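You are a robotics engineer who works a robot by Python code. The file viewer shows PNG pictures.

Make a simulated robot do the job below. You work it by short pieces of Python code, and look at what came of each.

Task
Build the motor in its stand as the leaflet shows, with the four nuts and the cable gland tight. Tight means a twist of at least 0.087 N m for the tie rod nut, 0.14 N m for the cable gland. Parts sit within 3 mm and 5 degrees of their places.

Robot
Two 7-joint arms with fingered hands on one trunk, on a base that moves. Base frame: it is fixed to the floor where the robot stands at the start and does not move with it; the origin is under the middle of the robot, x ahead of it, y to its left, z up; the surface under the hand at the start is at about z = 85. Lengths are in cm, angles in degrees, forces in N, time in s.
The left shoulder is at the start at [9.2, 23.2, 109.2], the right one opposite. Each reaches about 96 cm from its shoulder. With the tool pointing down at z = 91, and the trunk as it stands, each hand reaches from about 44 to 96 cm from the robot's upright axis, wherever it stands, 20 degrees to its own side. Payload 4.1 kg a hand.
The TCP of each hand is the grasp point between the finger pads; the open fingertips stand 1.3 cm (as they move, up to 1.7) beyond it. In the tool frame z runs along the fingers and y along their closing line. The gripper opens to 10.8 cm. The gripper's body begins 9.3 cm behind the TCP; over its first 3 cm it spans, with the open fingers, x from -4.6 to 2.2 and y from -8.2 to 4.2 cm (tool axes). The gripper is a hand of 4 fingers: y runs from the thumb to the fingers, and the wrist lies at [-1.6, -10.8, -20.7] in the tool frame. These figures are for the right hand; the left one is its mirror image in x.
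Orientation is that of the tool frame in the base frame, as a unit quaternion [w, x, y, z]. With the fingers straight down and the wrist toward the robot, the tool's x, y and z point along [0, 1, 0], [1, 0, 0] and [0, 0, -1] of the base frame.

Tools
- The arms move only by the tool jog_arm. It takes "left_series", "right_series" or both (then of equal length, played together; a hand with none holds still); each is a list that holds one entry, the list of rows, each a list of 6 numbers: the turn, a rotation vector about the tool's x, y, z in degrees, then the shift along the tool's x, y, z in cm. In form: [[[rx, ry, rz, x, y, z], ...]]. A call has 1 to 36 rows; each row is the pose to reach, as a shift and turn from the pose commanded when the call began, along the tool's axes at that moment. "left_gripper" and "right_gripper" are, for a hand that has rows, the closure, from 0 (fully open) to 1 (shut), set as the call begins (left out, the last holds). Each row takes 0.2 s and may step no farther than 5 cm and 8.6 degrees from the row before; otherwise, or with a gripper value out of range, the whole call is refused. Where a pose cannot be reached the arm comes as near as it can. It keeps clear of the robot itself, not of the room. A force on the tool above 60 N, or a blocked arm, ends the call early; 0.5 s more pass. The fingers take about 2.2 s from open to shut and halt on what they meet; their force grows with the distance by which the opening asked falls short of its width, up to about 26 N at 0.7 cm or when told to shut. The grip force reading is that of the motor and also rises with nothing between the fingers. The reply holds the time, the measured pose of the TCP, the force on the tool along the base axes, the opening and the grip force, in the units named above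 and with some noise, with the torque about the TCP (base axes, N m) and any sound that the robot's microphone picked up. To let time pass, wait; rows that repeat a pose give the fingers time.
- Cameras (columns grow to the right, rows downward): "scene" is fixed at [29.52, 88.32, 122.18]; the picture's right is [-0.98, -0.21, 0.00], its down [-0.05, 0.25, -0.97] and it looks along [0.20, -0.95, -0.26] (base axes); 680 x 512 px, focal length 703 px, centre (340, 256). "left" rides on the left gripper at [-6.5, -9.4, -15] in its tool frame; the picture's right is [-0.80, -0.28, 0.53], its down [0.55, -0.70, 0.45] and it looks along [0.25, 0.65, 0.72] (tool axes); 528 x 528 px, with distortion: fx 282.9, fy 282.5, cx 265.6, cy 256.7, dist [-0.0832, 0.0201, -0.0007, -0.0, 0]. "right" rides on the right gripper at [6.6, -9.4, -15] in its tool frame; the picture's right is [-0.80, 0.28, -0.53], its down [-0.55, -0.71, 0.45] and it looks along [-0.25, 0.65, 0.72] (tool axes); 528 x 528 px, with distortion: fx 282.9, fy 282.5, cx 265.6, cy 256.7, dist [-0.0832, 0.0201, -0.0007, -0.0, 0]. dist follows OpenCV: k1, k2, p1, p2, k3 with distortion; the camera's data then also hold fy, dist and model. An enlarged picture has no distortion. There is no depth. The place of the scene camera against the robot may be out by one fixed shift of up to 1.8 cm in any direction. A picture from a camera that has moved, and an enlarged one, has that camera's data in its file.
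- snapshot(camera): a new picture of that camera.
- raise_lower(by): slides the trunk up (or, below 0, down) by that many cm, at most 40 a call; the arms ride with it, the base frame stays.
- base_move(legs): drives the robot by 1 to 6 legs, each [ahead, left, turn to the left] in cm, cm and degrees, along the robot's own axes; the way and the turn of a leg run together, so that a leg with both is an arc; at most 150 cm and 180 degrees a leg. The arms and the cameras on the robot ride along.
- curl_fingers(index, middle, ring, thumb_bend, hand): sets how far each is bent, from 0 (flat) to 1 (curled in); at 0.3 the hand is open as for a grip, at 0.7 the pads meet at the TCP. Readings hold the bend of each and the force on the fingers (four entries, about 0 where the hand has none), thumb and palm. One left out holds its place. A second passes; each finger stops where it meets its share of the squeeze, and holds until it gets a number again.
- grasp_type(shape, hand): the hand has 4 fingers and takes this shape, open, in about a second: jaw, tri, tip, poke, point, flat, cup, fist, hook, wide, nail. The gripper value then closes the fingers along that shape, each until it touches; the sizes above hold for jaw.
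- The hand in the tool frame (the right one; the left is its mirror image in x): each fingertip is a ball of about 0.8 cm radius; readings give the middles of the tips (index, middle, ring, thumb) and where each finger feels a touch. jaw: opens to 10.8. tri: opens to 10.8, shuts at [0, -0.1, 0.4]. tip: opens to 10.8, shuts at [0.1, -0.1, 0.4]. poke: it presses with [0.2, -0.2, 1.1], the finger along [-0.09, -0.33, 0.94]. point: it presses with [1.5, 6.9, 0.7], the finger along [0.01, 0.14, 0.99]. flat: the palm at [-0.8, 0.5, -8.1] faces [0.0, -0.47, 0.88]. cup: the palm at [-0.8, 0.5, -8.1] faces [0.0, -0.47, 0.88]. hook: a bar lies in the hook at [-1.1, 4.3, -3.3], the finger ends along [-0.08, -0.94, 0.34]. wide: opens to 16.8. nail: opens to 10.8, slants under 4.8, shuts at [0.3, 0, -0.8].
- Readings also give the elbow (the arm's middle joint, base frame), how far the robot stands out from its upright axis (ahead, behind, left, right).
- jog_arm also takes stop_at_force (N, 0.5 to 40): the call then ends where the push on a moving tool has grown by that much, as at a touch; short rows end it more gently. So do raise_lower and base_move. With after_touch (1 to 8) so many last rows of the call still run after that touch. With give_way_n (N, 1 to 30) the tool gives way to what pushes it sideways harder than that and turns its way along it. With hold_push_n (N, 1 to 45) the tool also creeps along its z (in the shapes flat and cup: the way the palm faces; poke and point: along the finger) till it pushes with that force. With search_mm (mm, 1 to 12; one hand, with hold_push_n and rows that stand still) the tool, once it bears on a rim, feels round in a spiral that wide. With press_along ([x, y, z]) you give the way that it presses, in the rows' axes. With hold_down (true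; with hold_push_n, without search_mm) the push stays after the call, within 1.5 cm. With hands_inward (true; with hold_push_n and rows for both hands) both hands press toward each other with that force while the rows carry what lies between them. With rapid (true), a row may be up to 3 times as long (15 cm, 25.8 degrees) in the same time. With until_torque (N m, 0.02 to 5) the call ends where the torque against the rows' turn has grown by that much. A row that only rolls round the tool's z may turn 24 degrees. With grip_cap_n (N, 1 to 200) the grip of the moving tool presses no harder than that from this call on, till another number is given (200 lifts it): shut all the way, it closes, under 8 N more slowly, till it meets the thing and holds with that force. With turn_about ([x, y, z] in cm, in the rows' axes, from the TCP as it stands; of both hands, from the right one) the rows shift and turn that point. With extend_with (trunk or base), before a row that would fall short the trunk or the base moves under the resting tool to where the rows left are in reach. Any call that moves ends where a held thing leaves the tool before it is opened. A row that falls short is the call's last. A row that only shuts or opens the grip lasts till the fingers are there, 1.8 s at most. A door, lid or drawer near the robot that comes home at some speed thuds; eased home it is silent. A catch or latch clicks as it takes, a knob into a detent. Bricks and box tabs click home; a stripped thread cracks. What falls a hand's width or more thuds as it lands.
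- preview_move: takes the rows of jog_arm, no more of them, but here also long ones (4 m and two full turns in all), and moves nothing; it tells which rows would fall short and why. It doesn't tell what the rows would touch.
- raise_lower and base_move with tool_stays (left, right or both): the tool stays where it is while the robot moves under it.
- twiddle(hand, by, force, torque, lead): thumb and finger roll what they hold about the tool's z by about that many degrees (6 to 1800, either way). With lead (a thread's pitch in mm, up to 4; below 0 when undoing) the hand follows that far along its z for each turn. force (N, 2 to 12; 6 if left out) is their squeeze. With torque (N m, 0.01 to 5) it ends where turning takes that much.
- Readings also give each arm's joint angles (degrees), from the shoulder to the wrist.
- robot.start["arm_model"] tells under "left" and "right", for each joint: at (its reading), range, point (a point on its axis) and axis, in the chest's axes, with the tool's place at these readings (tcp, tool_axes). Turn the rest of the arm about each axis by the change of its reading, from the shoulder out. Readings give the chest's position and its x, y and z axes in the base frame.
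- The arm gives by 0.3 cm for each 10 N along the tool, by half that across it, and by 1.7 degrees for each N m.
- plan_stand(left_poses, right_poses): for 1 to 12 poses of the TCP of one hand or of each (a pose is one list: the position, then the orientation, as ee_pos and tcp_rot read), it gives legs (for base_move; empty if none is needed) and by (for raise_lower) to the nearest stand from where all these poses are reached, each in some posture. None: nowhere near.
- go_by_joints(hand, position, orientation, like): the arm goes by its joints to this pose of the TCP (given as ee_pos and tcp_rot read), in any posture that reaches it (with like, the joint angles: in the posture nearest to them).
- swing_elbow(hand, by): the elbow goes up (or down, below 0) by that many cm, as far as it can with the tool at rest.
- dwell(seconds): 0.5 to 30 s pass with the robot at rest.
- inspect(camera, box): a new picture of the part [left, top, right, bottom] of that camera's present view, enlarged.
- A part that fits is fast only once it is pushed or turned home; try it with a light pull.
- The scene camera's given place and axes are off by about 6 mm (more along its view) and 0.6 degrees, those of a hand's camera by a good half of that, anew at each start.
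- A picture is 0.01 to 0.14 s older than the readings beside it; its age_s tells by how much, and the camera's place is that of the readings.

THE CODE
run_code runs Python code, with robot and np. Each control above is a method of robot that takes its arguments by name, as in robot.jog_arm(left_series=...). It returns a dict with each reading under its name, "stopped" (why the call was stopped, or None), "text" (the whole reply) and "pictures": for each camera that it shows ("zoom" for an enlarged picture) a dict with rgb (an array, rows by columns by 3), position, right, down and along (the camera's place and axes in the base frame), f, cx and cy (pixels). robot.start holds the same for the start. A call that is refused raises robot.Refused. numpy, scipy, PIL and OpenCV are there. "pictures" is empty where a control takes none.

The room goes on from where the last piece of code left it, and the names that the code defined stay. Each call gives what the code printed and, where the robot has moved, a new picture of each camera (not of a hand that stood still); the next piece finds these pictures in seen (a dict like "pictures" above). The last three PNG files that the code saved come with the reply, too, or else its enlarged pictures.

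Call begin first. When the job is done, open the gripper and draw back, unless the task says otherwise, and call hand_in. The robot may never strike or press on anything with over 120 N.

Request:
begin()

```text
The code runs in /workdir/runs/start0.
clock: 0.0
left_ee_pos: [67.28, -4.65, 116.38]
left_tcp_rot: [-0.001, 0.707, 0.708, -0.001]
left_wrist_force: [0.6, 0.3, 0.2]
left_torque: [0.02, 0.0, 0.0]
left_gripper_width: 10.79
left_grip_force: 0.0
left_shape: jaw
left_bend: [0.3, 0.3, 0.3, 0.3]
left_finger forces: [0.0, 0.0, 0.1, 0.0, 0.0, 0.0]
left_fingertips: [[-0.94, 6.11, 0.38], [0.97, 6.09, 0.41], [2.81, 6.12, 0.02], [0.75, -6.16, 0.19]]
left_joint angles: [98.5, 24.9, -45.7, 87.0, 60.1, -110.5, 70.1]
left_elbow: [46.63, 23.67, 117.49]
right_ee_pos: [42.34, -52.68, 111.94]
right_tcp_rot: [-0.002, 0.707, 0.707, 0.0]
right_wrist_force: [-0.3, -0.1, 0.5]
right_torque: [0.01, 0.01, 0.01]
right_gripper_width: 10.78
right_grip_force: 0.0
right_shape: jaw
right_bend: [0.3, 0.3, 0.3, 0.3]
right_finger forces: [0.0, 0.0, 0.0, 0.0, 0.1, 0.0]
right_fingertips: [[0.98, 6.14, 0.38], [-0.94, 6.19, 0.41], [-2.88, 6.16, 0.04], [-0.75, -6.11, 0.24]]
right_joint angles: [-6.5, 89.7, 53.3, 121.7, 96.1, -98.0, 30.5]
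right_elbow: [7.46, -62.24, 109.04]
trunk travel left (down, up): [-57.5, 36.5]
robot x, y, heading: [-0.41, -0.05, -0.0]
stands out: [75.5, 28.9, 31.4, 69.5]
chest position: [0.31, -0.19, 106.83]
chest axes: [[1.0, 0.0, -0.0034], [0.0, 1.0, 0.0023], [0.0034, -0.0023, 1.0]]
at 0 s; pictures: scene, right, left
```

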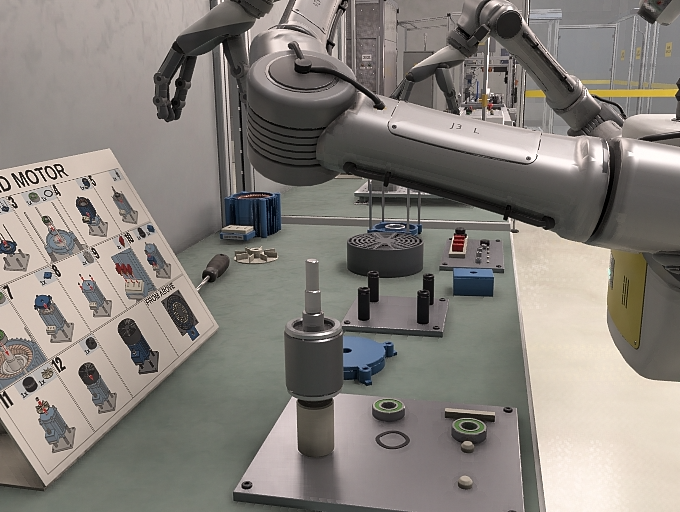

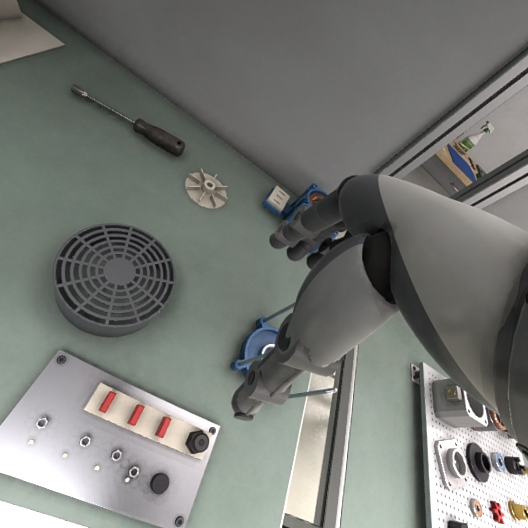

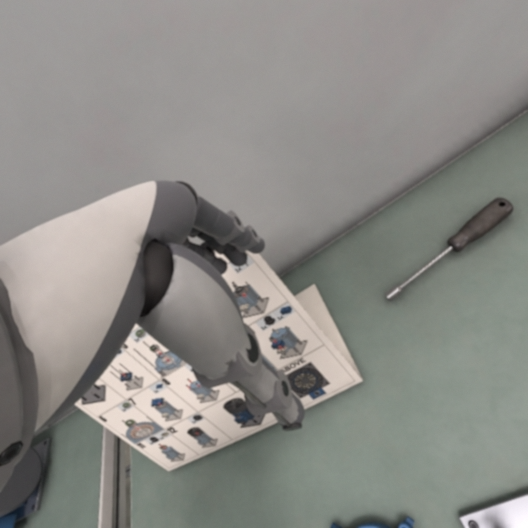

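```python
from PIL import Image
import json
print(robot.start.keys())
print(robot.start['arm_model'])
def save(p,name):
    Image.fromarray(np.asarray(p['rgb']).astype(np.uint8)).save(name)
r=robot.inspect(camera='scene',box=[0,140,230,320]); print(r['text']); p=r['pictures']['zoom']; print(p['rgb'].shape); save(p,'a.png')
r=robot.inspect(camera='scene',box=[0,270,230,490]); save(r['pictures']['zoom'],'b.png')
r=robot.inspect(camera='scene',box=[200,170,530,400]); save(r['pictures']['zoom'],'c.png')
print({k:v for k,v in p.items() if k!='rgb'})
```

```text
dict_keys(['stopped', 'text', 'clock', 'left_ee_pos', 'left_tcp_rot', 'left_wrist_force', 'left_torque', 'left_gripper_width', 'left_grip_force', 'left_shape', 'left_bend', 'left_finger forces', 'left_fingertips', 'left_joint angles', 'left_elbow', 'right_ee_pos', 'right_tcp_rot', 'right_wrist_force', 'right_torque', 'right_gripper_width', 'right_grip_force', 'right_shape', 'right_bend', 'right_finger forces', 'right_fingertips', 'right_joint angles', 'right_elbow', 'trunk travel left (down, up)', 'robot x, y, heading', 'stands out', 'chest position', 'chest axes', 'pictures', 'arm_model'])
{'left': {'at': [98.5, 24.93, -45.75, 87.02, 60.09, -110.48, 70.15], 'range': [[-66.0, 170.0], [-23.0, 147.0], [-147.0, 147.0], [2.0, 144.0], [-164.0, 164.0], [-115.0, 115.0], [-172.0, 172.0]], 'point': [[6.64, 16.81, 0.01], [8.78, 23.44, 2.39], [20.03, 24.42, 4.49], [46.25, 23.93, 10.86], [49.78, 15.05, 16.37], [55.58, -2.46, 30.72], [58.92, -2.47, 26.35]], 'axis': [[0.001, -0.956, -0.2933], [-0.151, -0.2901, 0.945], [-0.9794, -0.0858, -0.1829], [0.2017, -0.4573, -0.8661], [-0.0416, 0.8795, -0.4741], [-0.7477, -0.3422, -0.5691], [-0.6063, 0.0022, 0.7952]], 'slides': [False, False, False, False, False, False, False], 'tcp': [66.53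, -4.14, 10.09], 'tool_axes': [[-0.0009, 1.0, -0.0034], [1.0, 0.0009, 0.0057], [0.0057, -0.0034, -1.0]]}, 'right': {'at': [-6.51, 89.67, 53.32, 121.71, 96.09, -97.99, 30.47], 'range': [[-66.0, 170.0], [-23.0, 147.0], [-147.0, 147.0], [2.0, 144.0], [-164.0, 164.0], [-115.0, 115.0], [-172.0, 172.0]], 'point': [[6.64, -16.32, 0.09], [6.39, -23.68, 0.12], [6.0, -35.16, 0.1], [7.22, -62.02, 2.37], [14.53, -59.41, 10.2], [30.51, -53.7, 26.28], [33.84, -53.72, 21.9]], 'axis': [[-0.001, -0.9547, 0.2977], [-0.9939, 0.0337, 0.1049], [-0.0341, -0.9994, -0.0018], [-0.7346, 0.0238, 0.6781], [0.5945, 0.5045, 0.6262], [0.4032, -0.8608, 0.3107], [0.6064, -0.003, -0.7951]], 'slides': [False, False, False, False, False, False, False], 'tcp': [41.45, -52.16, 5.64], 'tool_axes': [[0.0001, 1.0, -0.0037], [1.0, 0.0, 0.0058], [0.0058, -0.0037, -1.0]]}}
2.84 times; it has an f, cx and cy of its own
(512, 680, 3)
{'position': array([ 29.52,  88.32, 122.18]), 'right': array([-0.978 , -0.2084,  0.    ]), 'down': array([-0.0534,  0.2504, -0.9667]), 'along': array([ 0.2014, -0.9454, -0.2561]), 'f': 2000.7, 'cx': 967.1, 'cy': 330.0, 'age_s': 0.043}
at 0 s; pictures: a.png, b.png, c.png
```

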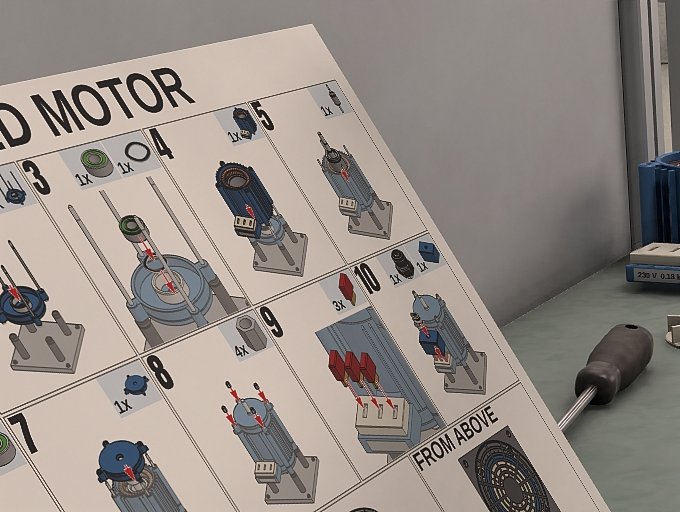

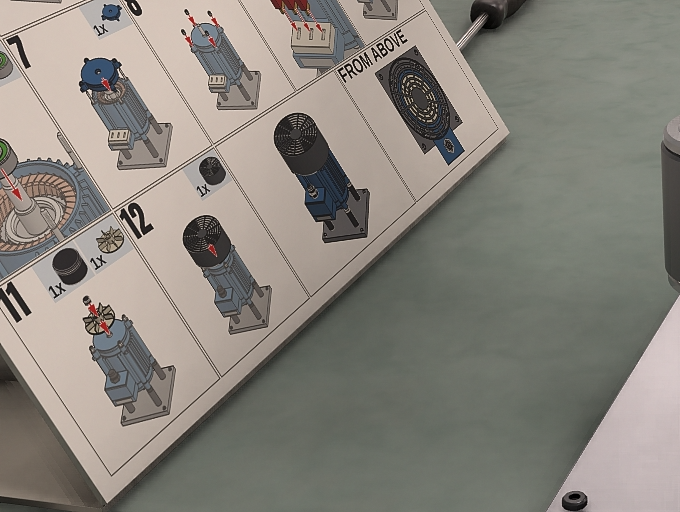

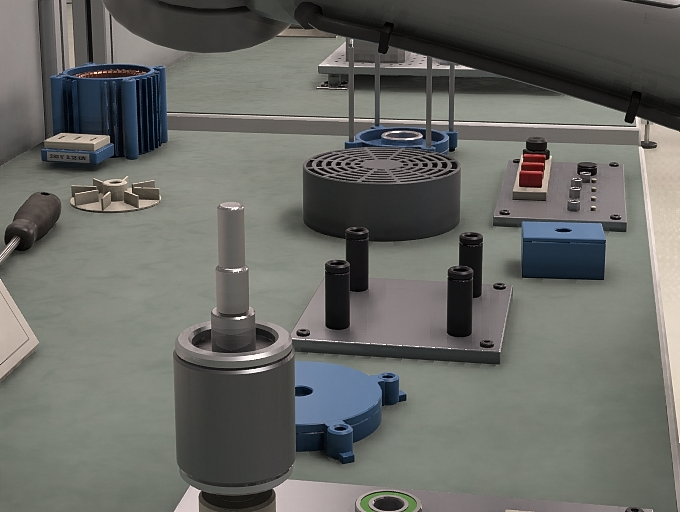

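```python
lib = r'''
import numpy as np, cv2
from PIL import Image, ImageDraw
from scipy.spatial.transform import Rotation as Rot
np.set_printoptions(precision=2,suppress=True,linewidth=160)
def save(p,name,scale=1):
    im=Image.fromarray(np.asarray(p['rgb'] if isinstance(p,dict) else p).astype(np.uint8))
    if scale!=1: im=im.resize((int(im.width*scale),int(im.height*scale)),Image.LANCZOS)
    im.save(name)
def q2R(q): return Rot.from_quat([q[1],q[2],q[3],q[0]]).as_matrix()
def R2q(R):
    x,y,z,w=Rot.from_matrix(R).as_quat(); return [float(w),float(x),float(y),float(z)]
def ray(p,u,v):
    f=p['f']; fy=p.get('fy',f)
    if p.get('dist') is not None and np.any(np.asarray(p['dist'])!=0):
        K=np.array([[f,0,p['cx']],[0,fy,p['cy']],[0,0,1.]])
        xy=cv2.undistortPointsIter(np.array([[[u,v]]],float),K,np.array(p['dist'],float),None,None,(3,50,1e-9))[0,0]
    else: xy=[(u-p['cx'])/f,(v-p['cy'])/fy]
    d=xy[0]*np.array(p['right'])+xy[1]*np.array(p['down'])+np.array(p['along'])
    return np.array(p['position'],float),d/np.linalg.norm(d)
def onz(p,u,v,z):
    o,d=ray(p,u,v); return o+d*(z-o[2])/d[2]
def proj(p,P):
    P=np.atleast_2d(np.array(P,float))-np.array(p['position'])
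    x=P@np.array(p['right']);y=P@np.array(p['down']);z=P@np.array(p['along'])
    x=x/z;y=y/z
    if p.get('dist') is not None:
        k1,k2,p1,p2,k3=p['dist']; r2=x*x+y*y; k=1+k1*r2+k2*r2**2+k3*r2**3
        x,y=x*k+2*p1*x*y+p2*(r2+2*x*x), y*k+p1*(r2+2*y*y)+2*p2*x*y
    return np.squeeze(np.stack([x*p['f']+p['cx'],y*p.get('fy',p['f'])+p['cy']],1))
def tri(obs):
    A=np.zeros((3,3));b=np.zeros(3);L=[]
    for p,u,v in obs:
        o,d=ray(p,u,v);M=np.eye(3)-np.outer(d,d);A+=M;b+=M@o;L.append((o,M))
    X=np.linalg.solve(A,b)
    return X,[round(float(np.linalg.norm(M@(X-o))),2) for o,M in L]
'''
open('lib.py','w').write(lib); exec(lib)
S=robot.start['pictures']
print({k:v for k,v in S['left'].items() if k!='rgb'})
sc=S['scene']
for n,(u,v) in dict(stator=(250,235),fan=(255,258),driver=(212,275),cover=(385,268),shield_rods=(395,232),stand=(397,315),box=(473,292),tray=(472,255),shield=(355,365),rotorbase=(316,450),brg1=(388,412),brg2=(469,433),washer=(392,440),leafL=(45,487),leafR=(218,328)).items():
    print(n,onz(sc,u,v,85))
rc=S['right']
for n,(u,v) in dict(cover=(115,285),fan=(207,190),drv=(160,138),drvtip=(75,90),tray1=(60,350),tray2=(222,427),stator=(300,205),sh=(262,352)).items():
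    print('R',n,onz(rc,u,v,85))
lc=S['left']
for n,(u,v) in dict(drv=(480,222),drvtip=(390,296),l1=(363,380),l2=(168,471),l3=(315,285),stand=(460,515)).items():
    print('L',n,onz(lc,u,v,85))
```

```text
{'position': array([ 57.96, -11.17, 131.5 ]), 'right': array([-0.28, -0.8 , -0.53]), 'down': array([-0.71,  0.55, -0.45]), 'along': array([ 0.65,  0.25, -0.72]), 'f': 282.9, 'cx': 265.6, 'cy': 256.7, 'fy': 282.5, 'dist': array([-0.08,  0.02, -0.  , -0.  ,  0.  ]), 'model': 'radial', 'age_s': 0.054}
stator [ 83.21 -63.22  85.  ]
fan [ 75.4  -43.75  85.  ]
driver [ 79.31 -30.34  85.  ]
cover [ 48.33 -41.86  85.  ]
shield_rods [ 50.64 -73.36  85.  ]
stand [ 42.49 -15.47  85.  ]
box [ 31.19 -29.94  85.  ]
tray [ 32.14 -55.43  85.  ]
shield [45.3   4.87 85.  ]
rotorbase [45.17 26.49 85.  ]
brg1 [39.23 16.88 85.  ]
brg2 [30.16 19.78 85.  ]
washer [37.93 22.92 85.  ]
leafL [68.03 38.03 85.  ]
leafR [67.8  -4.21 85.  ]
R cover [ 49.46 -40.88  85.  ]
R fan [ 76.66 -43.18  85.  ]
R drv [ 81.24 -29.12  85.  ]
R drvtip [ 78.13 -11.88  85.  ]
R tray1 [ 38.78 -40.49  85.  ]
R tray2 [ 39.08 -64.09  85.  ]
R stator [ 92.43 -63.97  85.  ]
R sh [ 52.08 -66.42  85.  ]
L drv [ 80.02 -30.59  85.  ]
L drvtip [ 77.18 -12.48  85.  ]
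L l1 [67.71 -2.15 85.  ]
L l2 [67.74 40.56 85.  ]
L l3 [86.62 -2.18 85.  ]
L stand [50.   -5.18 85.  ]
at 0 s; pictures: none, as the robot has not moved
```

```python
lib2 = r'''
last=dict(robot.start) if 'last' not in globals() else last
RD=np.array([[0,1,0],[1,0,0],[0,0,-1.]])
def upd(r):
    for k,v in r.items():
        if k!='pictures': last[k]=v
    return r
def pose(h): return np.array(last[h+'_ee_pos'],float), q2R(last[h+'_tcp_rot'])
def Rz(a): return Rot.from_euler('z',a,degrees=True).as_matrix()
def Ry(a): return Rot.from_euler('y',a,degrees=True).as_matrix()
def Rx(a): return Rot.from_euler('x',a,degrees=True).as_matrix()
def brief(h,r=None):
    r=r or last
    p,R=pose(h)
    print(h,'p',p,'z',R[:,2],'y',R[:,1],'F',r.get(h+'_wrist_force'),'T',r.get(h+'_torque'),'w',r.get(h+'_gripper_width'),'gf',r.get(h+'_grip_force'),'ff',r.get(h+'_finger forces'),'stop:',r.get('stopped'))
def mkrows(p0,R0,way,step=4.0,ang=7.0):
    rows=[];pa,Ra=p0,R0
    for pb,Rb in way:
        pb=pa if pb is None else np.array(pb,float); Rb=Ra if Rb is None else Rb
        rv=Rot.from_matrix(Ra.T@Rb).as_rotvec()
        n=int(max(1,np.ceil(np.linalg.norm(pb-pa)/step-1e-6),np.ceil(np.degrees(np.linalg.norm(rv))/ang-1e-6)))
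        for i in range(1,n+1):
            p=pa+(pb-pa)*i/n; R=Ra@Rot.from_rotvec(rv*i/n).as_matrix()
            rows.append([float(x) for x in list(np.degrees(Rot.from_matrix(R0.T@R).as_rotvec()))+list(R0.T@(p-p0))])
        pa,Ra=pb,Rb
    return rows
def jog(h,rows,grip=None,**kw):
    a={h+'_series':[rows]}
    if grip is not None: a[h+'_gripper']=float(grip)
    return upd(robot.jog_arm(**a,**kw))
def preview(h,way):
    p0,R0=pose(h)
    rows=mkrows(p0,R0,way,8,15)[:36]
    return robot.preview_move(**{h+'_series':[rows]})['text']
def go(h,p=None,R=None,step=4.0,ang=7.0,grip=None,hold=0,quiet=False,**kw):
    for it in range(6):
        p0,R0=pose(h)
        rows=mkrows(p0,R0,[(p,R)],step,ang)
        more=len(rows)+hold>36
        if more: rows=rows[:30]
        else: rows=rows+[rows[-1]]*hold
        r=jog(h,rows,grip,**kw)
        if not more or r['stopped']: break
    if not quiet: brief(h)
    return r
def rel(h,d,step=4.0,grip=None,hold=0,quiet=False,**kw):
    p0,R0=pose(h)
    rows=mkrows(p0,R0,[(p0+np.array(d,float),R0)],step)
    r=jog(h,rows+[rows[-1]]*hold,grip,**kw)
    if not quiet: brief(h)
    return r
def snap(c): return robot.snapshot(camera=c)['pictures'][c]
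def zoom(c,box,name=None):
    p=robot.inspect(camera=c,box=[int(round(b)) for b in box])['pictures']['zoom']
    if name: save(p,name)
    return p
'''
open('lib2.py','w').write(lib2); exec(lib2)
print(preview('left',[((50,45,119),RD)]))
r=go('left',(50,45,119),RD); print(r['text'])
```

```text
every row is in reach
left fingertips at the last pose, as now bent (base frame): [[56.0, 44.2, 118.7], [56.0, 46.1, 118.7], [56.1, 47.9, 119.1], [43.8, 45.8, 118.9]]
left p [ 49.93  45.11 119.22] z [ 0. -0. -1.] y [ 1.   -0.01  0.  ] F [0.0, 0.9, 0.5] T [-0.03, -0.02, -0.01] w 10.79 gf 0.0 ff [0.0, 0.0, 0.1, 0.0, 0.1, 0.0] stop: None
clock: 3.3
left_ee_pos: [49.93, 45.11, 119.22]
left_tcp_rot: [0.002, 0.709, 0.705, -0.001]
left_wrist_force: [0.0, 0.9, 0.5]
left_torque: [-0.03, -0.02, -0.01]
left_gripper_width: 10.79
left_grip_force: 0.0
left_shape: jaw
left_bend: [0.3, 0.3, 0.3, 0.3]
left_finger forces: [0.0, 0.0, 0.1, 0.0, 0.1, 0.0]
left_fingertips: [[-0.94, 6.11, 0.38], [0.94, 6.17, 0.43], [2.81, 6.12, 0.02], [0.75, -6.16, 0.19]]
left_joint angles: [80.0, 105.3, -38.7, 115.6, 102.3, -86.9, 37.4]
left_elbow: [12.68, 59.2, 121.28]
right_ee_pos: [42.14, -52.48, 112.08]
right_tcp_rot: [-0.002, 0.707, 0.707, 0.0]
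right_wrist_force: [-0.7, 0.2, -0.5]
right_torque: [0.0, 0.02, 0.02]
right_gripper_width: 10.78
right_grip_force: 0.1
right_shape: jaw
right_bend: [0.3, 0.3, 0.3, 0.3]
right_finger forces: [0.0, 0.1, 0.1, 0.0, 0.0, 0.0]
right_fingertips: [[0.98, 6.14, 0.38], [-0.94, 6.19, 0.41], [-2.88, 6.16, 0.04], [-0.75, -6.11, 0.24]]
right_joint angles: [-6.5, 89.8, 52.9, 121.3, 96.1, -97.7, 30.2]
right_elbow: [7.46, -62.24, 109.04]
left joints allow a turn about the tool's z of: [90.0, -50.0]
trunk travel left (down, up): [-57.5, 36.5]
robot x, y, heading: [-0.41, -0.05, -0.0]
stands out: [58.2, 28.9, 67.2, 69.3]
chest position: [0.13, 0.12, 106.78]
chest axes: [[1.0, -0.0002, -0.0015], [0.0002, 1.0, 0.0], [0.0015, 0.0, 1.0]]
at 3 s; pictures: scene, left
```

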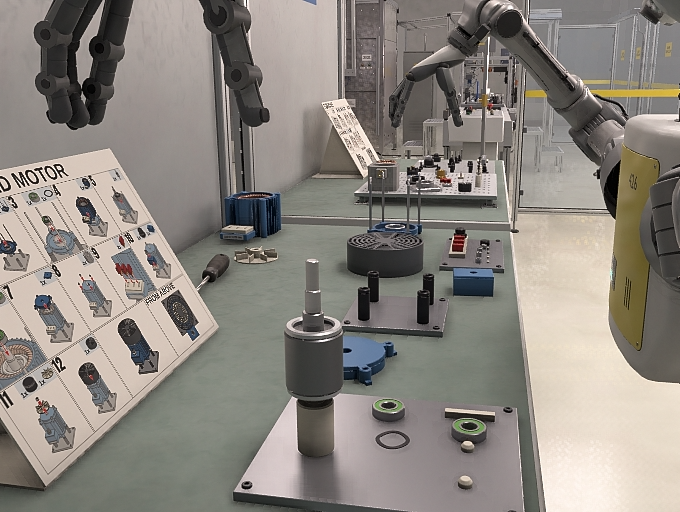

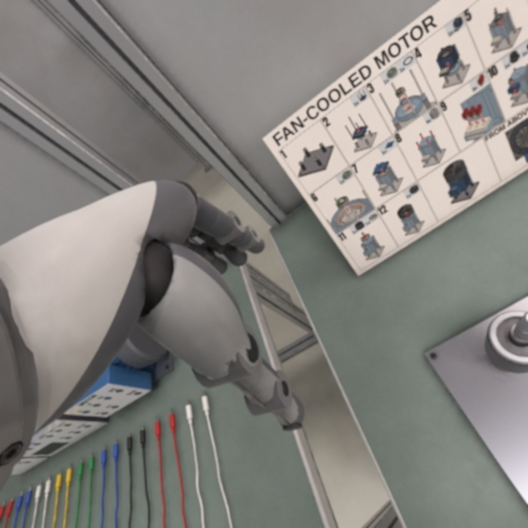

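```python
def rectify(p,origin,ex,ey,w,h,ppc):
    U,V=np.meshgrid(np.arange(int(w*ppc))/ppc,np.arange(int(h*ppc))/ppc)
    P=np.array(origin)+U.reshape(-1,1)*np.array(ex)+V.reshape(-1,1)*np.array(ey)
    uv=proj(p,P).reshape(U.shape+(2,)).astype(np.float32)
    return cv2.remap(np.asarray(p['rgb']).astype(np.uint8),uv[...,0],uv[...,1],cv2.INTER_CUBIC)
r=go('left',(52,32,122),RD)
L=snap('left')
ey=np.array([-14.,0,-26]);ey/=np.linalg.norm(ey)
O=np.array([82,41,111.5]);ex=np.array([0,-1.,0])
print(proj(L,[O,O+44*ex,O+30*ey,O+44*ex+30*ey]))
save(rectify(L,O-2*ex-2*ey,ex,ey,48,34,20),'a.png')
```

```text
left p [ 52.26  31.75 121.73] z [-0.    0.01 -1.  ] y [1. 0. 0.] F [-0.4, -0.6, 0.7] T [-0.01, 0.02, 0.02] w 10.79 gf 0.1 ff [0.1, 0.0, 0.0, 0.1, 0.0, 0.0] stop: None
[[205.92 211.86]
 [445.35  27.45]
 [305.12 326.3 ]
 [514.21 199.12]]
at 5 s; pictures: scene, left, a.png
```

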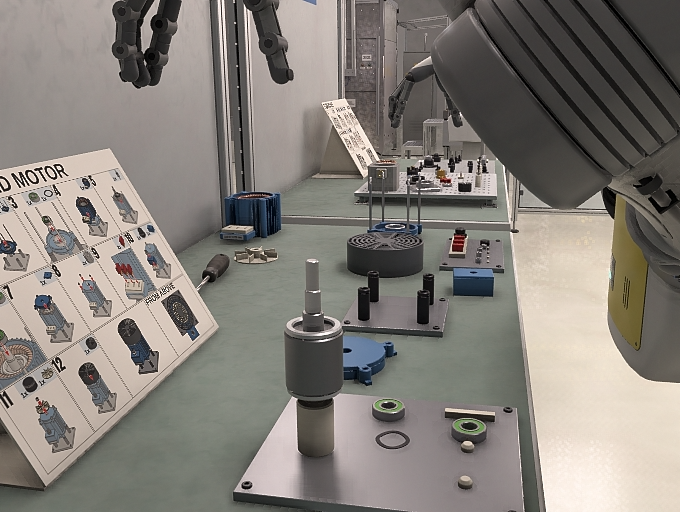

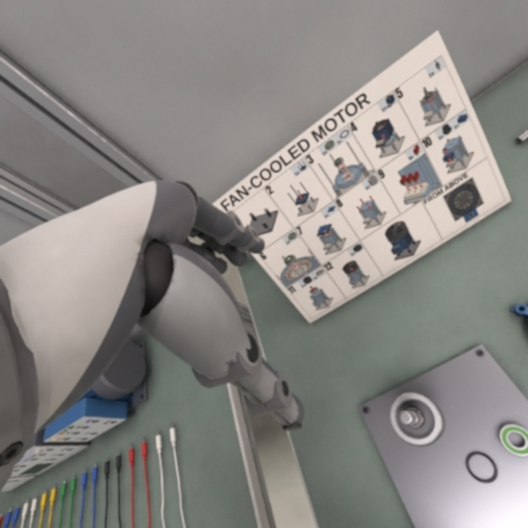

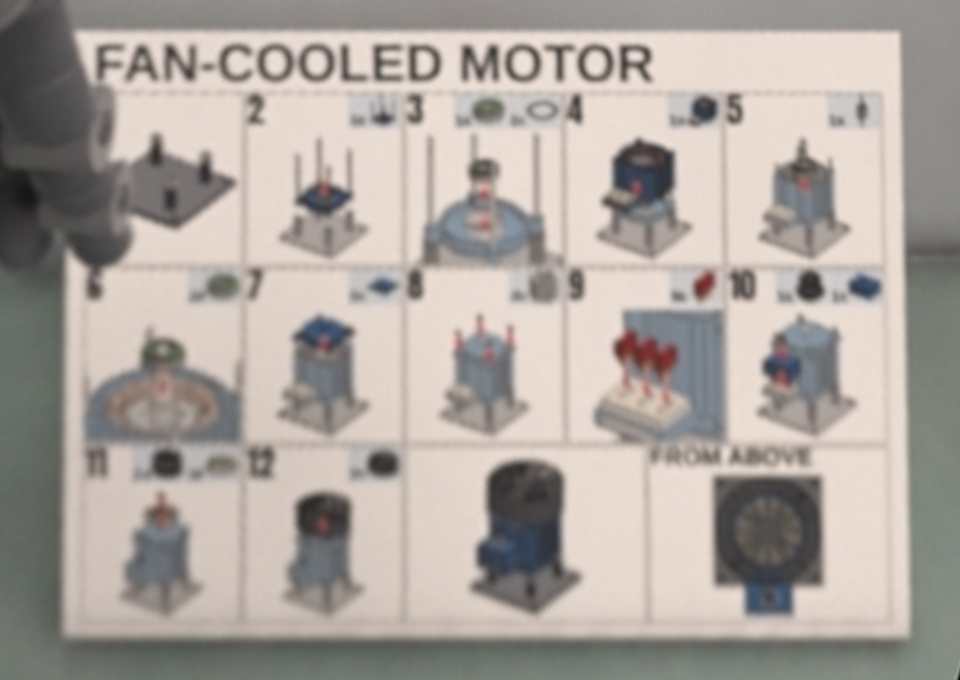

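```python
r=go('left',(55,38,120),RD)
L=snap('left')
def cell(i,j,w=8.6,h=9.2,ppc=60):
    o=O+(0+8.0*j+0.0)*ex+(2.4+8.8*i)*ey
    c=proj(L,[o,o+w*ex,o+h*ey,o+w*ex+h*ey])
    b=[max(0,c[:,0].min()),max(0,c[:,1].min()),min(527,c[:,0].max()),min(527,c[:,1].max())]
    z=zoom('left',b)
    return rectify(z,o+1.8*ex*0,ex,ey,w,h,ppc)
O=np.array([82,39,111.5])
rows=[[cell(i,j) for j in range(5)] for i in range(3)]
save(np.vstack([np.hstack(rows[0][:3]),np.hstack([rows[0][3],rows[0][4],rows[1][0]])]),'a.png')
save(np.vstack([np.hstack(rows[1][1:4]),np.hstack([rows[1][4],rows[2][0],rows[2][1]])]),'b.png')
save(np.hstack(rows[2][2:]),'c.png')
```

```text
left p [ 54.58  38.43 120.14] z [ 0. -0. -1.] y [1. 0. 0.] F [-0.3, 0.0, 0.1] T [-0.01, 0.0, -0.01] w 10.79 gf 0.1 ff [0.0, 0.1, 0.0, 0.0, 0.0, 0.0] stop: None
at 7 s; pictures: scene, left, a.png, b.png, c.png
```

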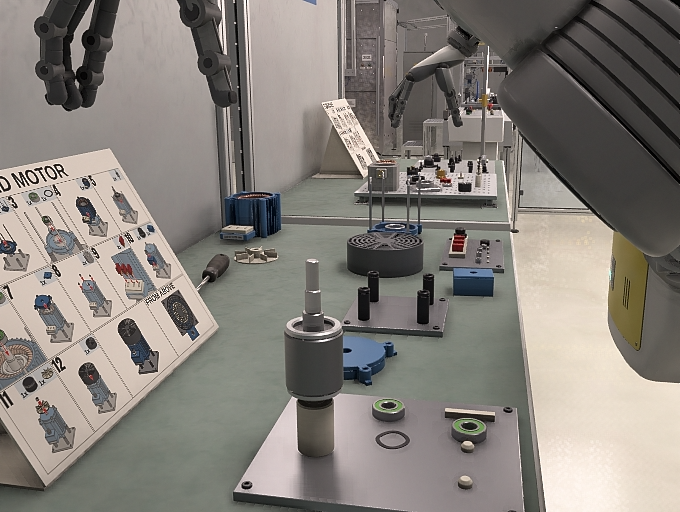

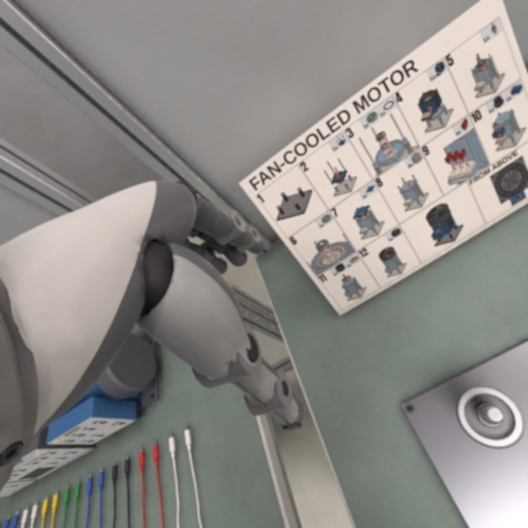

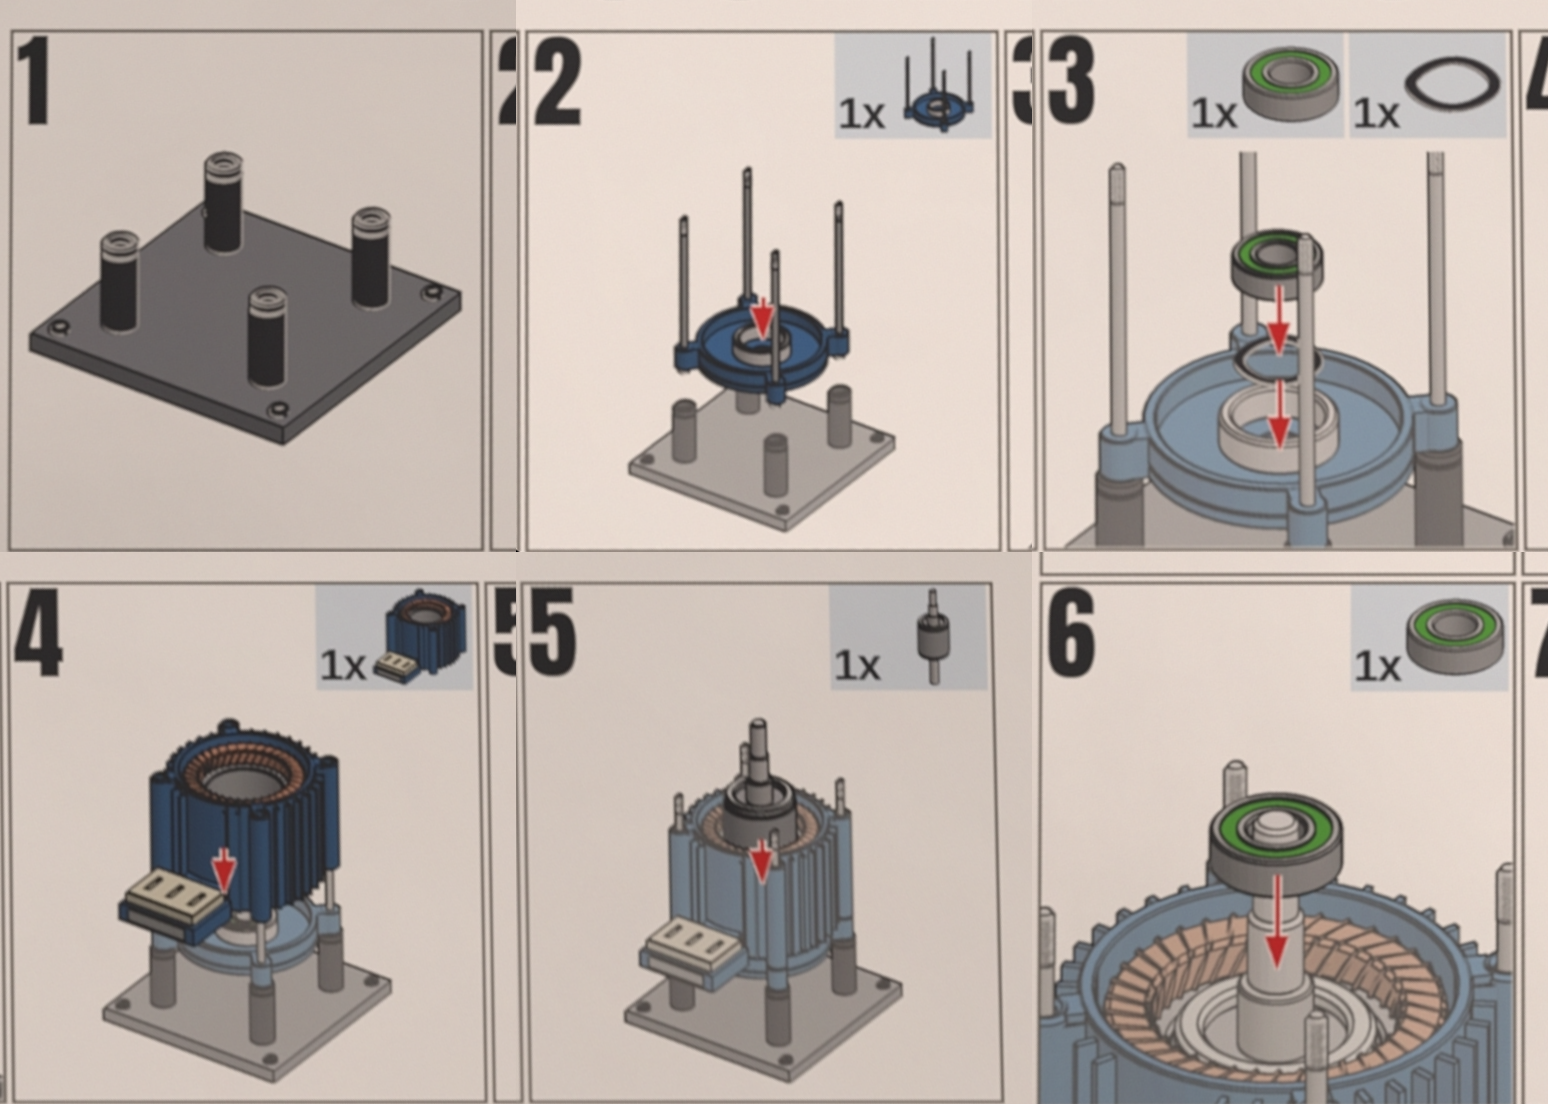

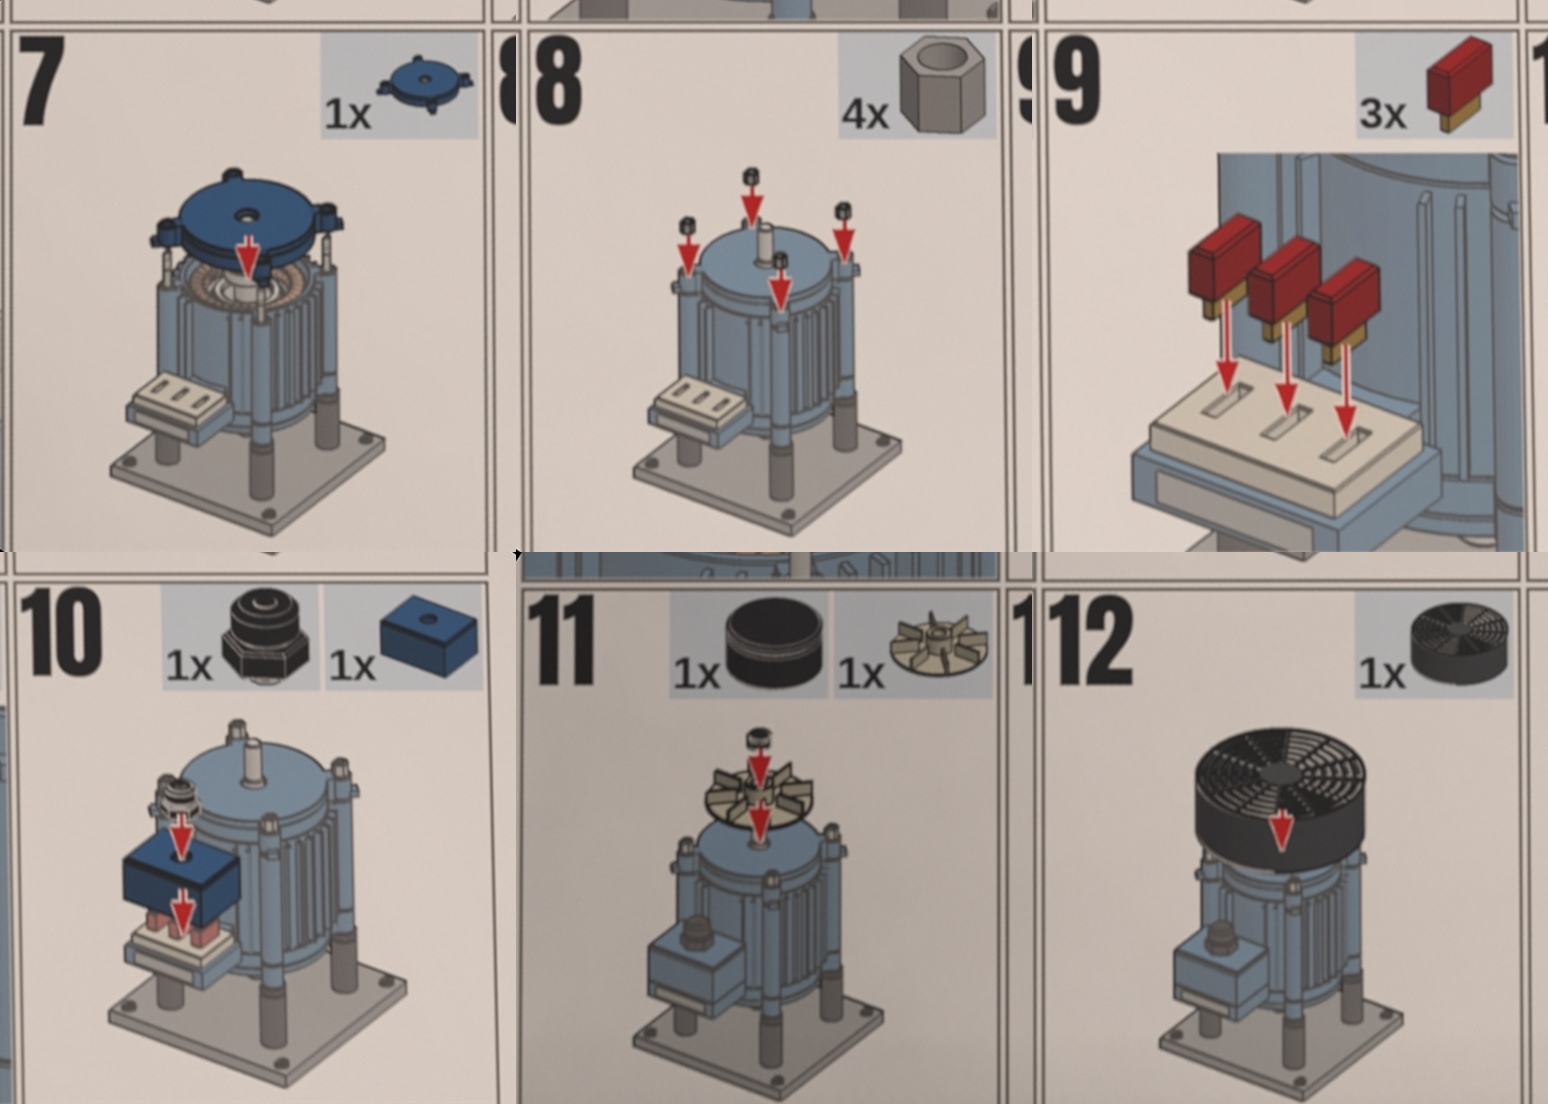

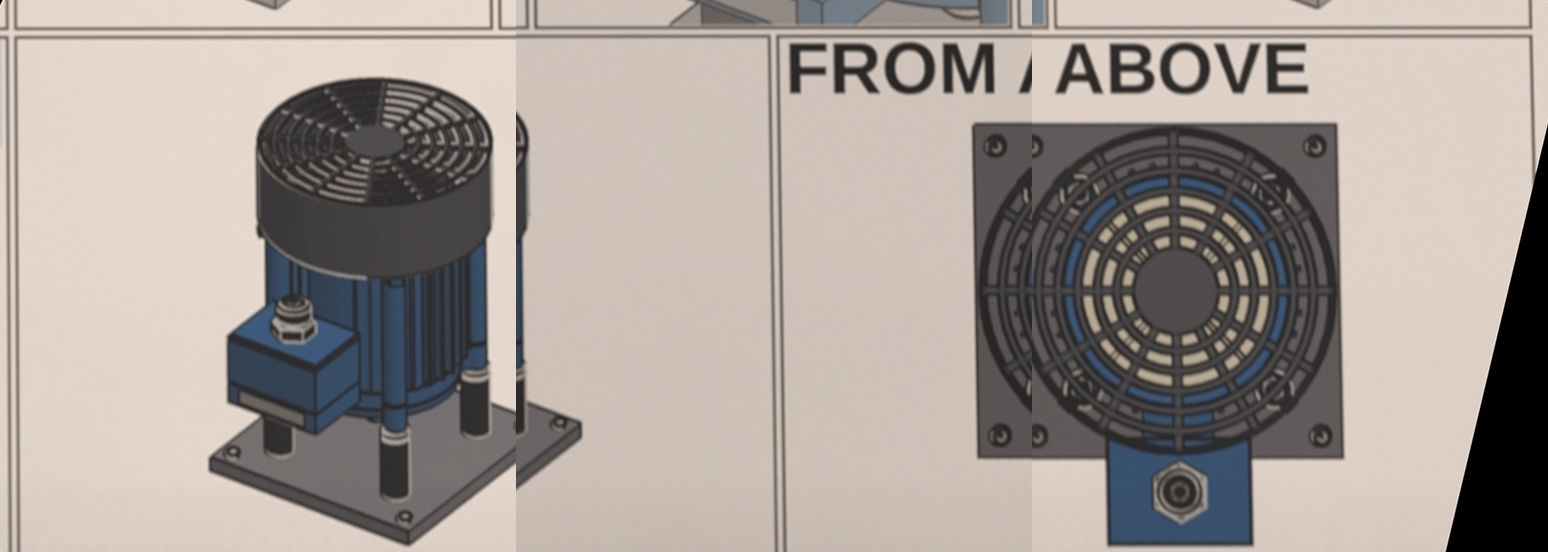

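```python
lib3=r'''
def rectify(p,origin,ex,ey,w,h,ppc):
    U,V=np.meshgrid(np.arange(int(w*ppc))/ppc,np.arange(int(h*ppc))/ppc)
    P=np.array(origin,float)+U.reshape(-1,1)*np.array(ex,float)+V.reshape(-1,1)*np.array(ey,float)
    uv=proj(p,P).reshape(U.shape+(2,)).astype(np.float32)
    return cv2.remap(np.asarray(p['rgb']).astype(np.uint8),uv[...,0],uv[...,1],cv2.INTER_CUBIC)
def zoomat(c,P,rad,name=None,base=None):
    b=base or snap(c)
    P=np.array(P,float); uv=proj(b,P); d=(P-b['position'])@np.array(b['along'])
    s=max(rad*b['f']/d,20)
    H,W=b['rgb'].shape[:2]
    sx=s*W/H
    u=np.clip(uv[0],sx,W-sx) if 2*sx<W else W/2; v=np.clip(uv[1],s,H-s) if 2*s<H else H/2
    return zoom(c,[max(0,u-sx),max(0,v-s),min(W,u+sx),min(H,v+s)],name)
def top(p,c,half,ppc=None,grid=1.0):
    """view from above on plane z=c[2]; up=+x, left=+y"""
    ppc=ppc or 700/(2*half)
    c=np.array(c,float); o=c+[half,half,0]
    im=Image.fromarray(rectify(p,o,[0,-1,0],[-1,0,0],2*half,2*half,ppc)); d=ImageDraw.Draw(im)
    if grid:
        for x in np.arange(np.ceil((c[0]-half)/grid)*grid,c[0]+half,grid):
            v=(o[0]-x)*ppc; d.line([0,v,8,v],fill=(255,255,0)); d.text((10,v-5),'%g'%round(x,2),fill=(255,255,0))
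            for y in np.arange(np.ceil((c[1]-half)/grid)*grid,c[1]+half,grid):
                u=(o[1]-y)*ppc; d.line([u-1,v,u+1,v],fill=(255,255,0)); d.line([u,v-1,u,v+1],fill=(255,255,0))
        for y in np.arange(np.ceil((c[1]-half)/grid)*grid,c[1]+half,grid):
            u=(o[1]-y)*ppc; d.line([u,0,u,8],fill=(255,255,0)); d.text((u-6,10),'%g'%round(y,2),fill=(255,255,0))
    return np.array(im)
'''
open('lib3.py','w').write(lib3); exec(lib3)
r=go('left',(38,36,116),RD)
L1=snap('left')
z=zoomat('left',(40,24,88),14,'a.png',L1)
R1=snap('right')
z=zoomat('right',(33,-52,86),11,'b.png',R1)
z=zoomat('right',(77,-35,86),22,'c.png',R1)
```

```text
left p [ 38.11  35.98 115.99] z [ 0.  0. -1.] y [1.   0.01 0.  ] F [-0.8, 0.1, 0.7] T [0.02, 0.01, 0.0] w 10.79 gf 0.1 ff [0.0, 0.0, 0.0, 0.0, 0.0, 0.1] stop: None
at 8 s; pictures: scene, left, a.png, b.png, c.png
```

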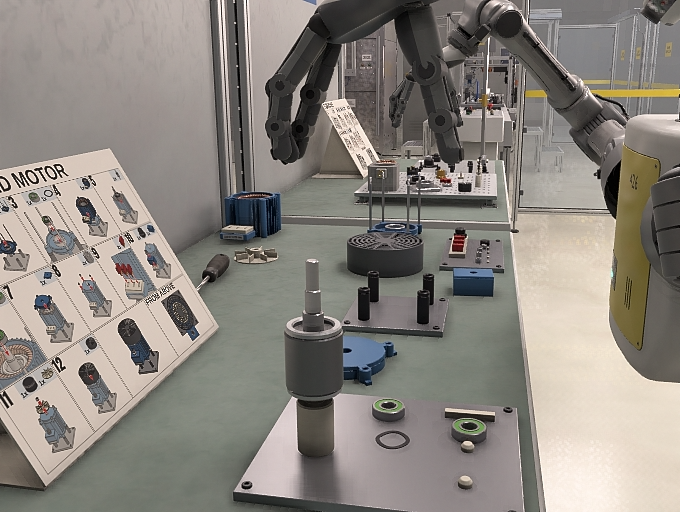

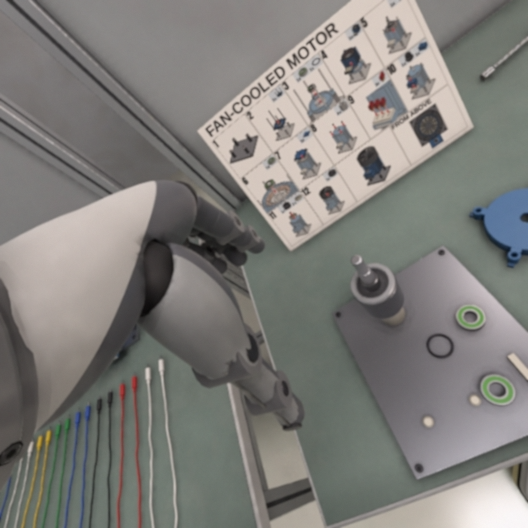

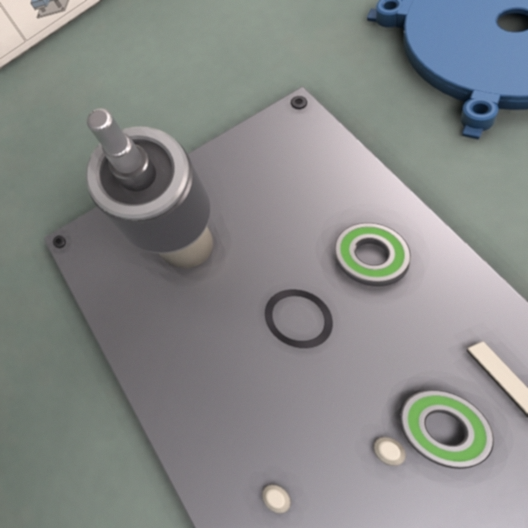

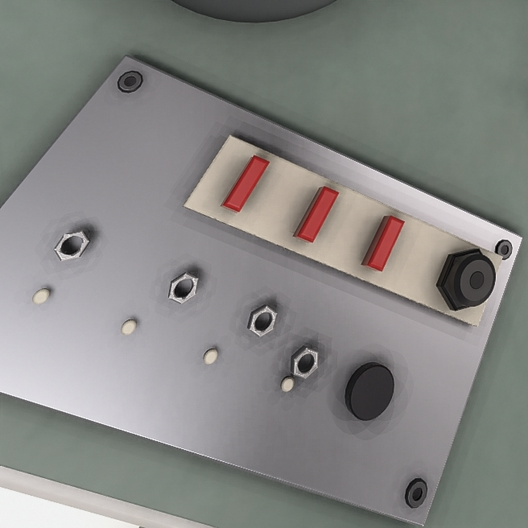

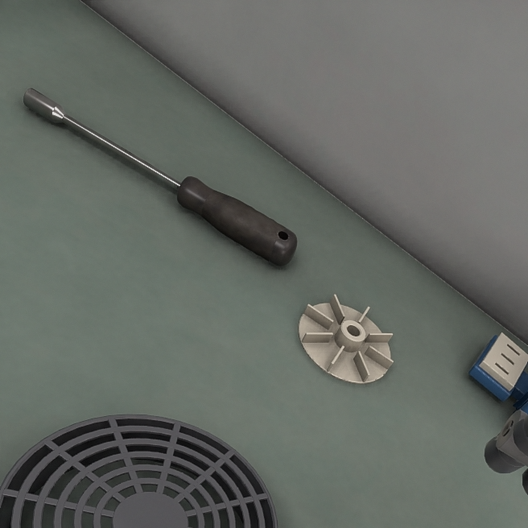

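```python
for i in range(4):
    r=upd(robot.snapshot(camera='right')); p=r['pictures']['right']
    print(np.array(p['position']).tolist(),np.array(p['along']).tolist(),r.get('right_ee_pos'),r.get('right_tcp_rot'))
for i in range(4):
    r=upd(robot.dwell(seconds=0.5)); print(r['right_ee_pos'],r['right_tcp_rot'],r['right_wrist_force'],r['right_torque'],r['robot x, y, heading'])
print(preview('right',[((50,-76,116),RD)]))
r=go('right',(50,-76,116),RD)
R2=snap('right')
zoomat('right',(51,-68,90),12,'a.png',R2)
zoomat('right',(85,-66,88),14,'b.png',R2)
```

```text
[32.6, -46.01, 126.93] [0.6482, -0.2481, -0.7199] None None
[32.6, -46.01, 126.93] [0.6482, -0.2481, -0.7199] None None
[32.6, -46.01, 126.93] [0.6482, -0.2481, -0.7199] None None
[32.6, -46.01, 126.93] [0.6482, -0.2481, -0.7199] None None
[42.14, -52.59, 111.98] [-0.002, 0.707, 0.707, 0.0] [-0.5, 0.1, 0.3] [0.05, -0.01, 0.01] [-0.41, -0.05, -0.0]
[42.33, -52.67, 111.97] [-0.002, 0.707, 0.707, 0.0] [0.7, 0.4, 0.2] [-0.01, -0.01, 0.01] [-0.41, -0.05, -0.0]
[42.34, -52.67, 111.97] [-0.002, 0.707, 0.707, 0.0] [-1.1, -0.3, 0.3] [-0.01, -0.01, 0.0] [-0.41, -0.05, -0.0]
[42.34, -52.67, 111.97] [-0.002, 0.707, 0.707, 0.0] [-0.1, -0.4, 0.1] [-0.02, -0.02, -0.02] [-0.41, -0.05, -0.0]
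every row is in reach
right fingertips at the last pose, as now bent (base frame): [[55.8, -75.0, 115.8], [55.9, -76.9, 115.8], [55.9, -78.7, 116.2], [43.6, -76.6, 115.9]]
right p [ 49.64 -76.   115.89] z [-0.  0. -1.] y [ 1.  0. -0.] F [-0.3, -0.4, 0.1] T [0.04, -0.03, -0.01] w 10.78 gf 0.0 ff [0.0, 0.1, 0.0, 0.1, 0.0, 0.0] stop: None
at 13 s; pictures: scene, right, a.png, b.png
```

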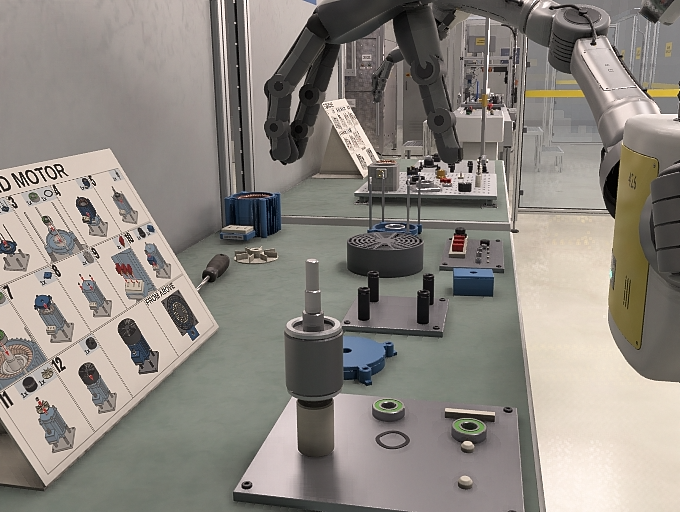

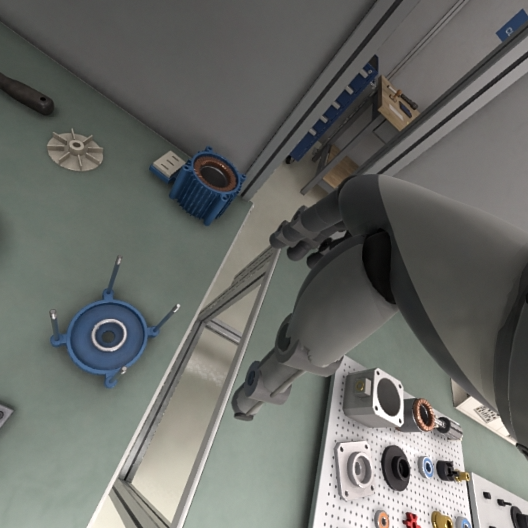

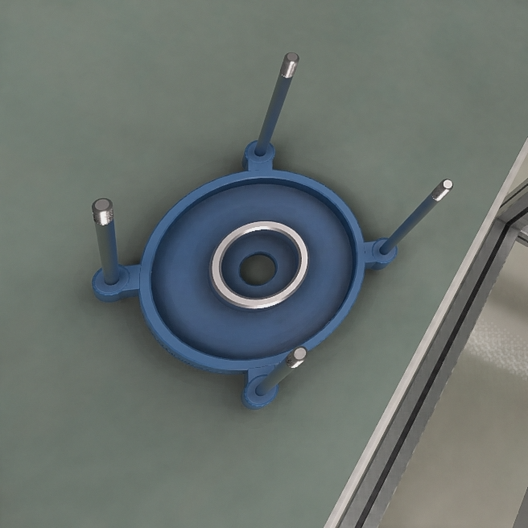

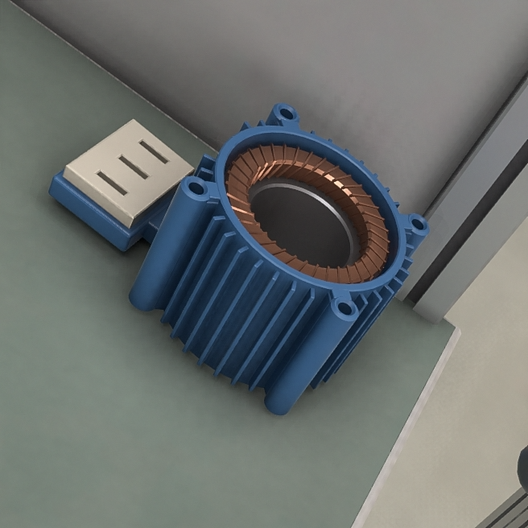

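```python
import time
lib4=r'''
def settle(t=0.8):
    return upd(robot.dwell(seconds=t))
def goto(h,p=None,R=None,tol=0.05,n=2,**kw):
    kw.setdefault('quiet',True)
    p0,R0=pose(h); p=p0 if p is None else np.array(p,float); R=R0 if R is None else R
    r=go(h,p,R,**kw); st=r['stopped']; settle()
    for i in range(n):
        if st: break
        p1,R1=pose(h); e=np.linalg.norm(p1-p); a=np.degrees(Rot.from_matrix(R1.T@R).magnitude())
        if (e<tol and a<0.25) or e>1.5: break
        r=go(h,p,R,quiet=True); st=r['stopped']; settle(0.5)
    p1,R1=pose(h)
    print(h,'at',p1,'err',p1-p,'ang %.2f'%np.degrees(Rot.from_matrix(R1.T@R).magnitude()),'F',last[h+'_wrist_force'],'w',last[h+'_gripper_width'],'stop',st)
    return r
'''
open('lib4.py','w').write(lib4); exec(lib4)
settle()
t=time.time()
goto('right',(42,-28,116),RD)
print(time.time()-t)
R3=snap('right')
zoomat('right',(42.5,-15.5,88),10,'a.png',R3)
zoomat('right',(45,4,86),9,'b.png',R3)
print(time.time()-t)
```

```text
right at [ 42.01 -28.08 116.01] err [ 0.01 -0.08  0.01] ang 0.14 F [-0.9, -0.2, 0.2] w 10.78 stop None
6.252009630203247
10.157843351364136
at 20 s; pictures: scene, right, a.png, b.png
```

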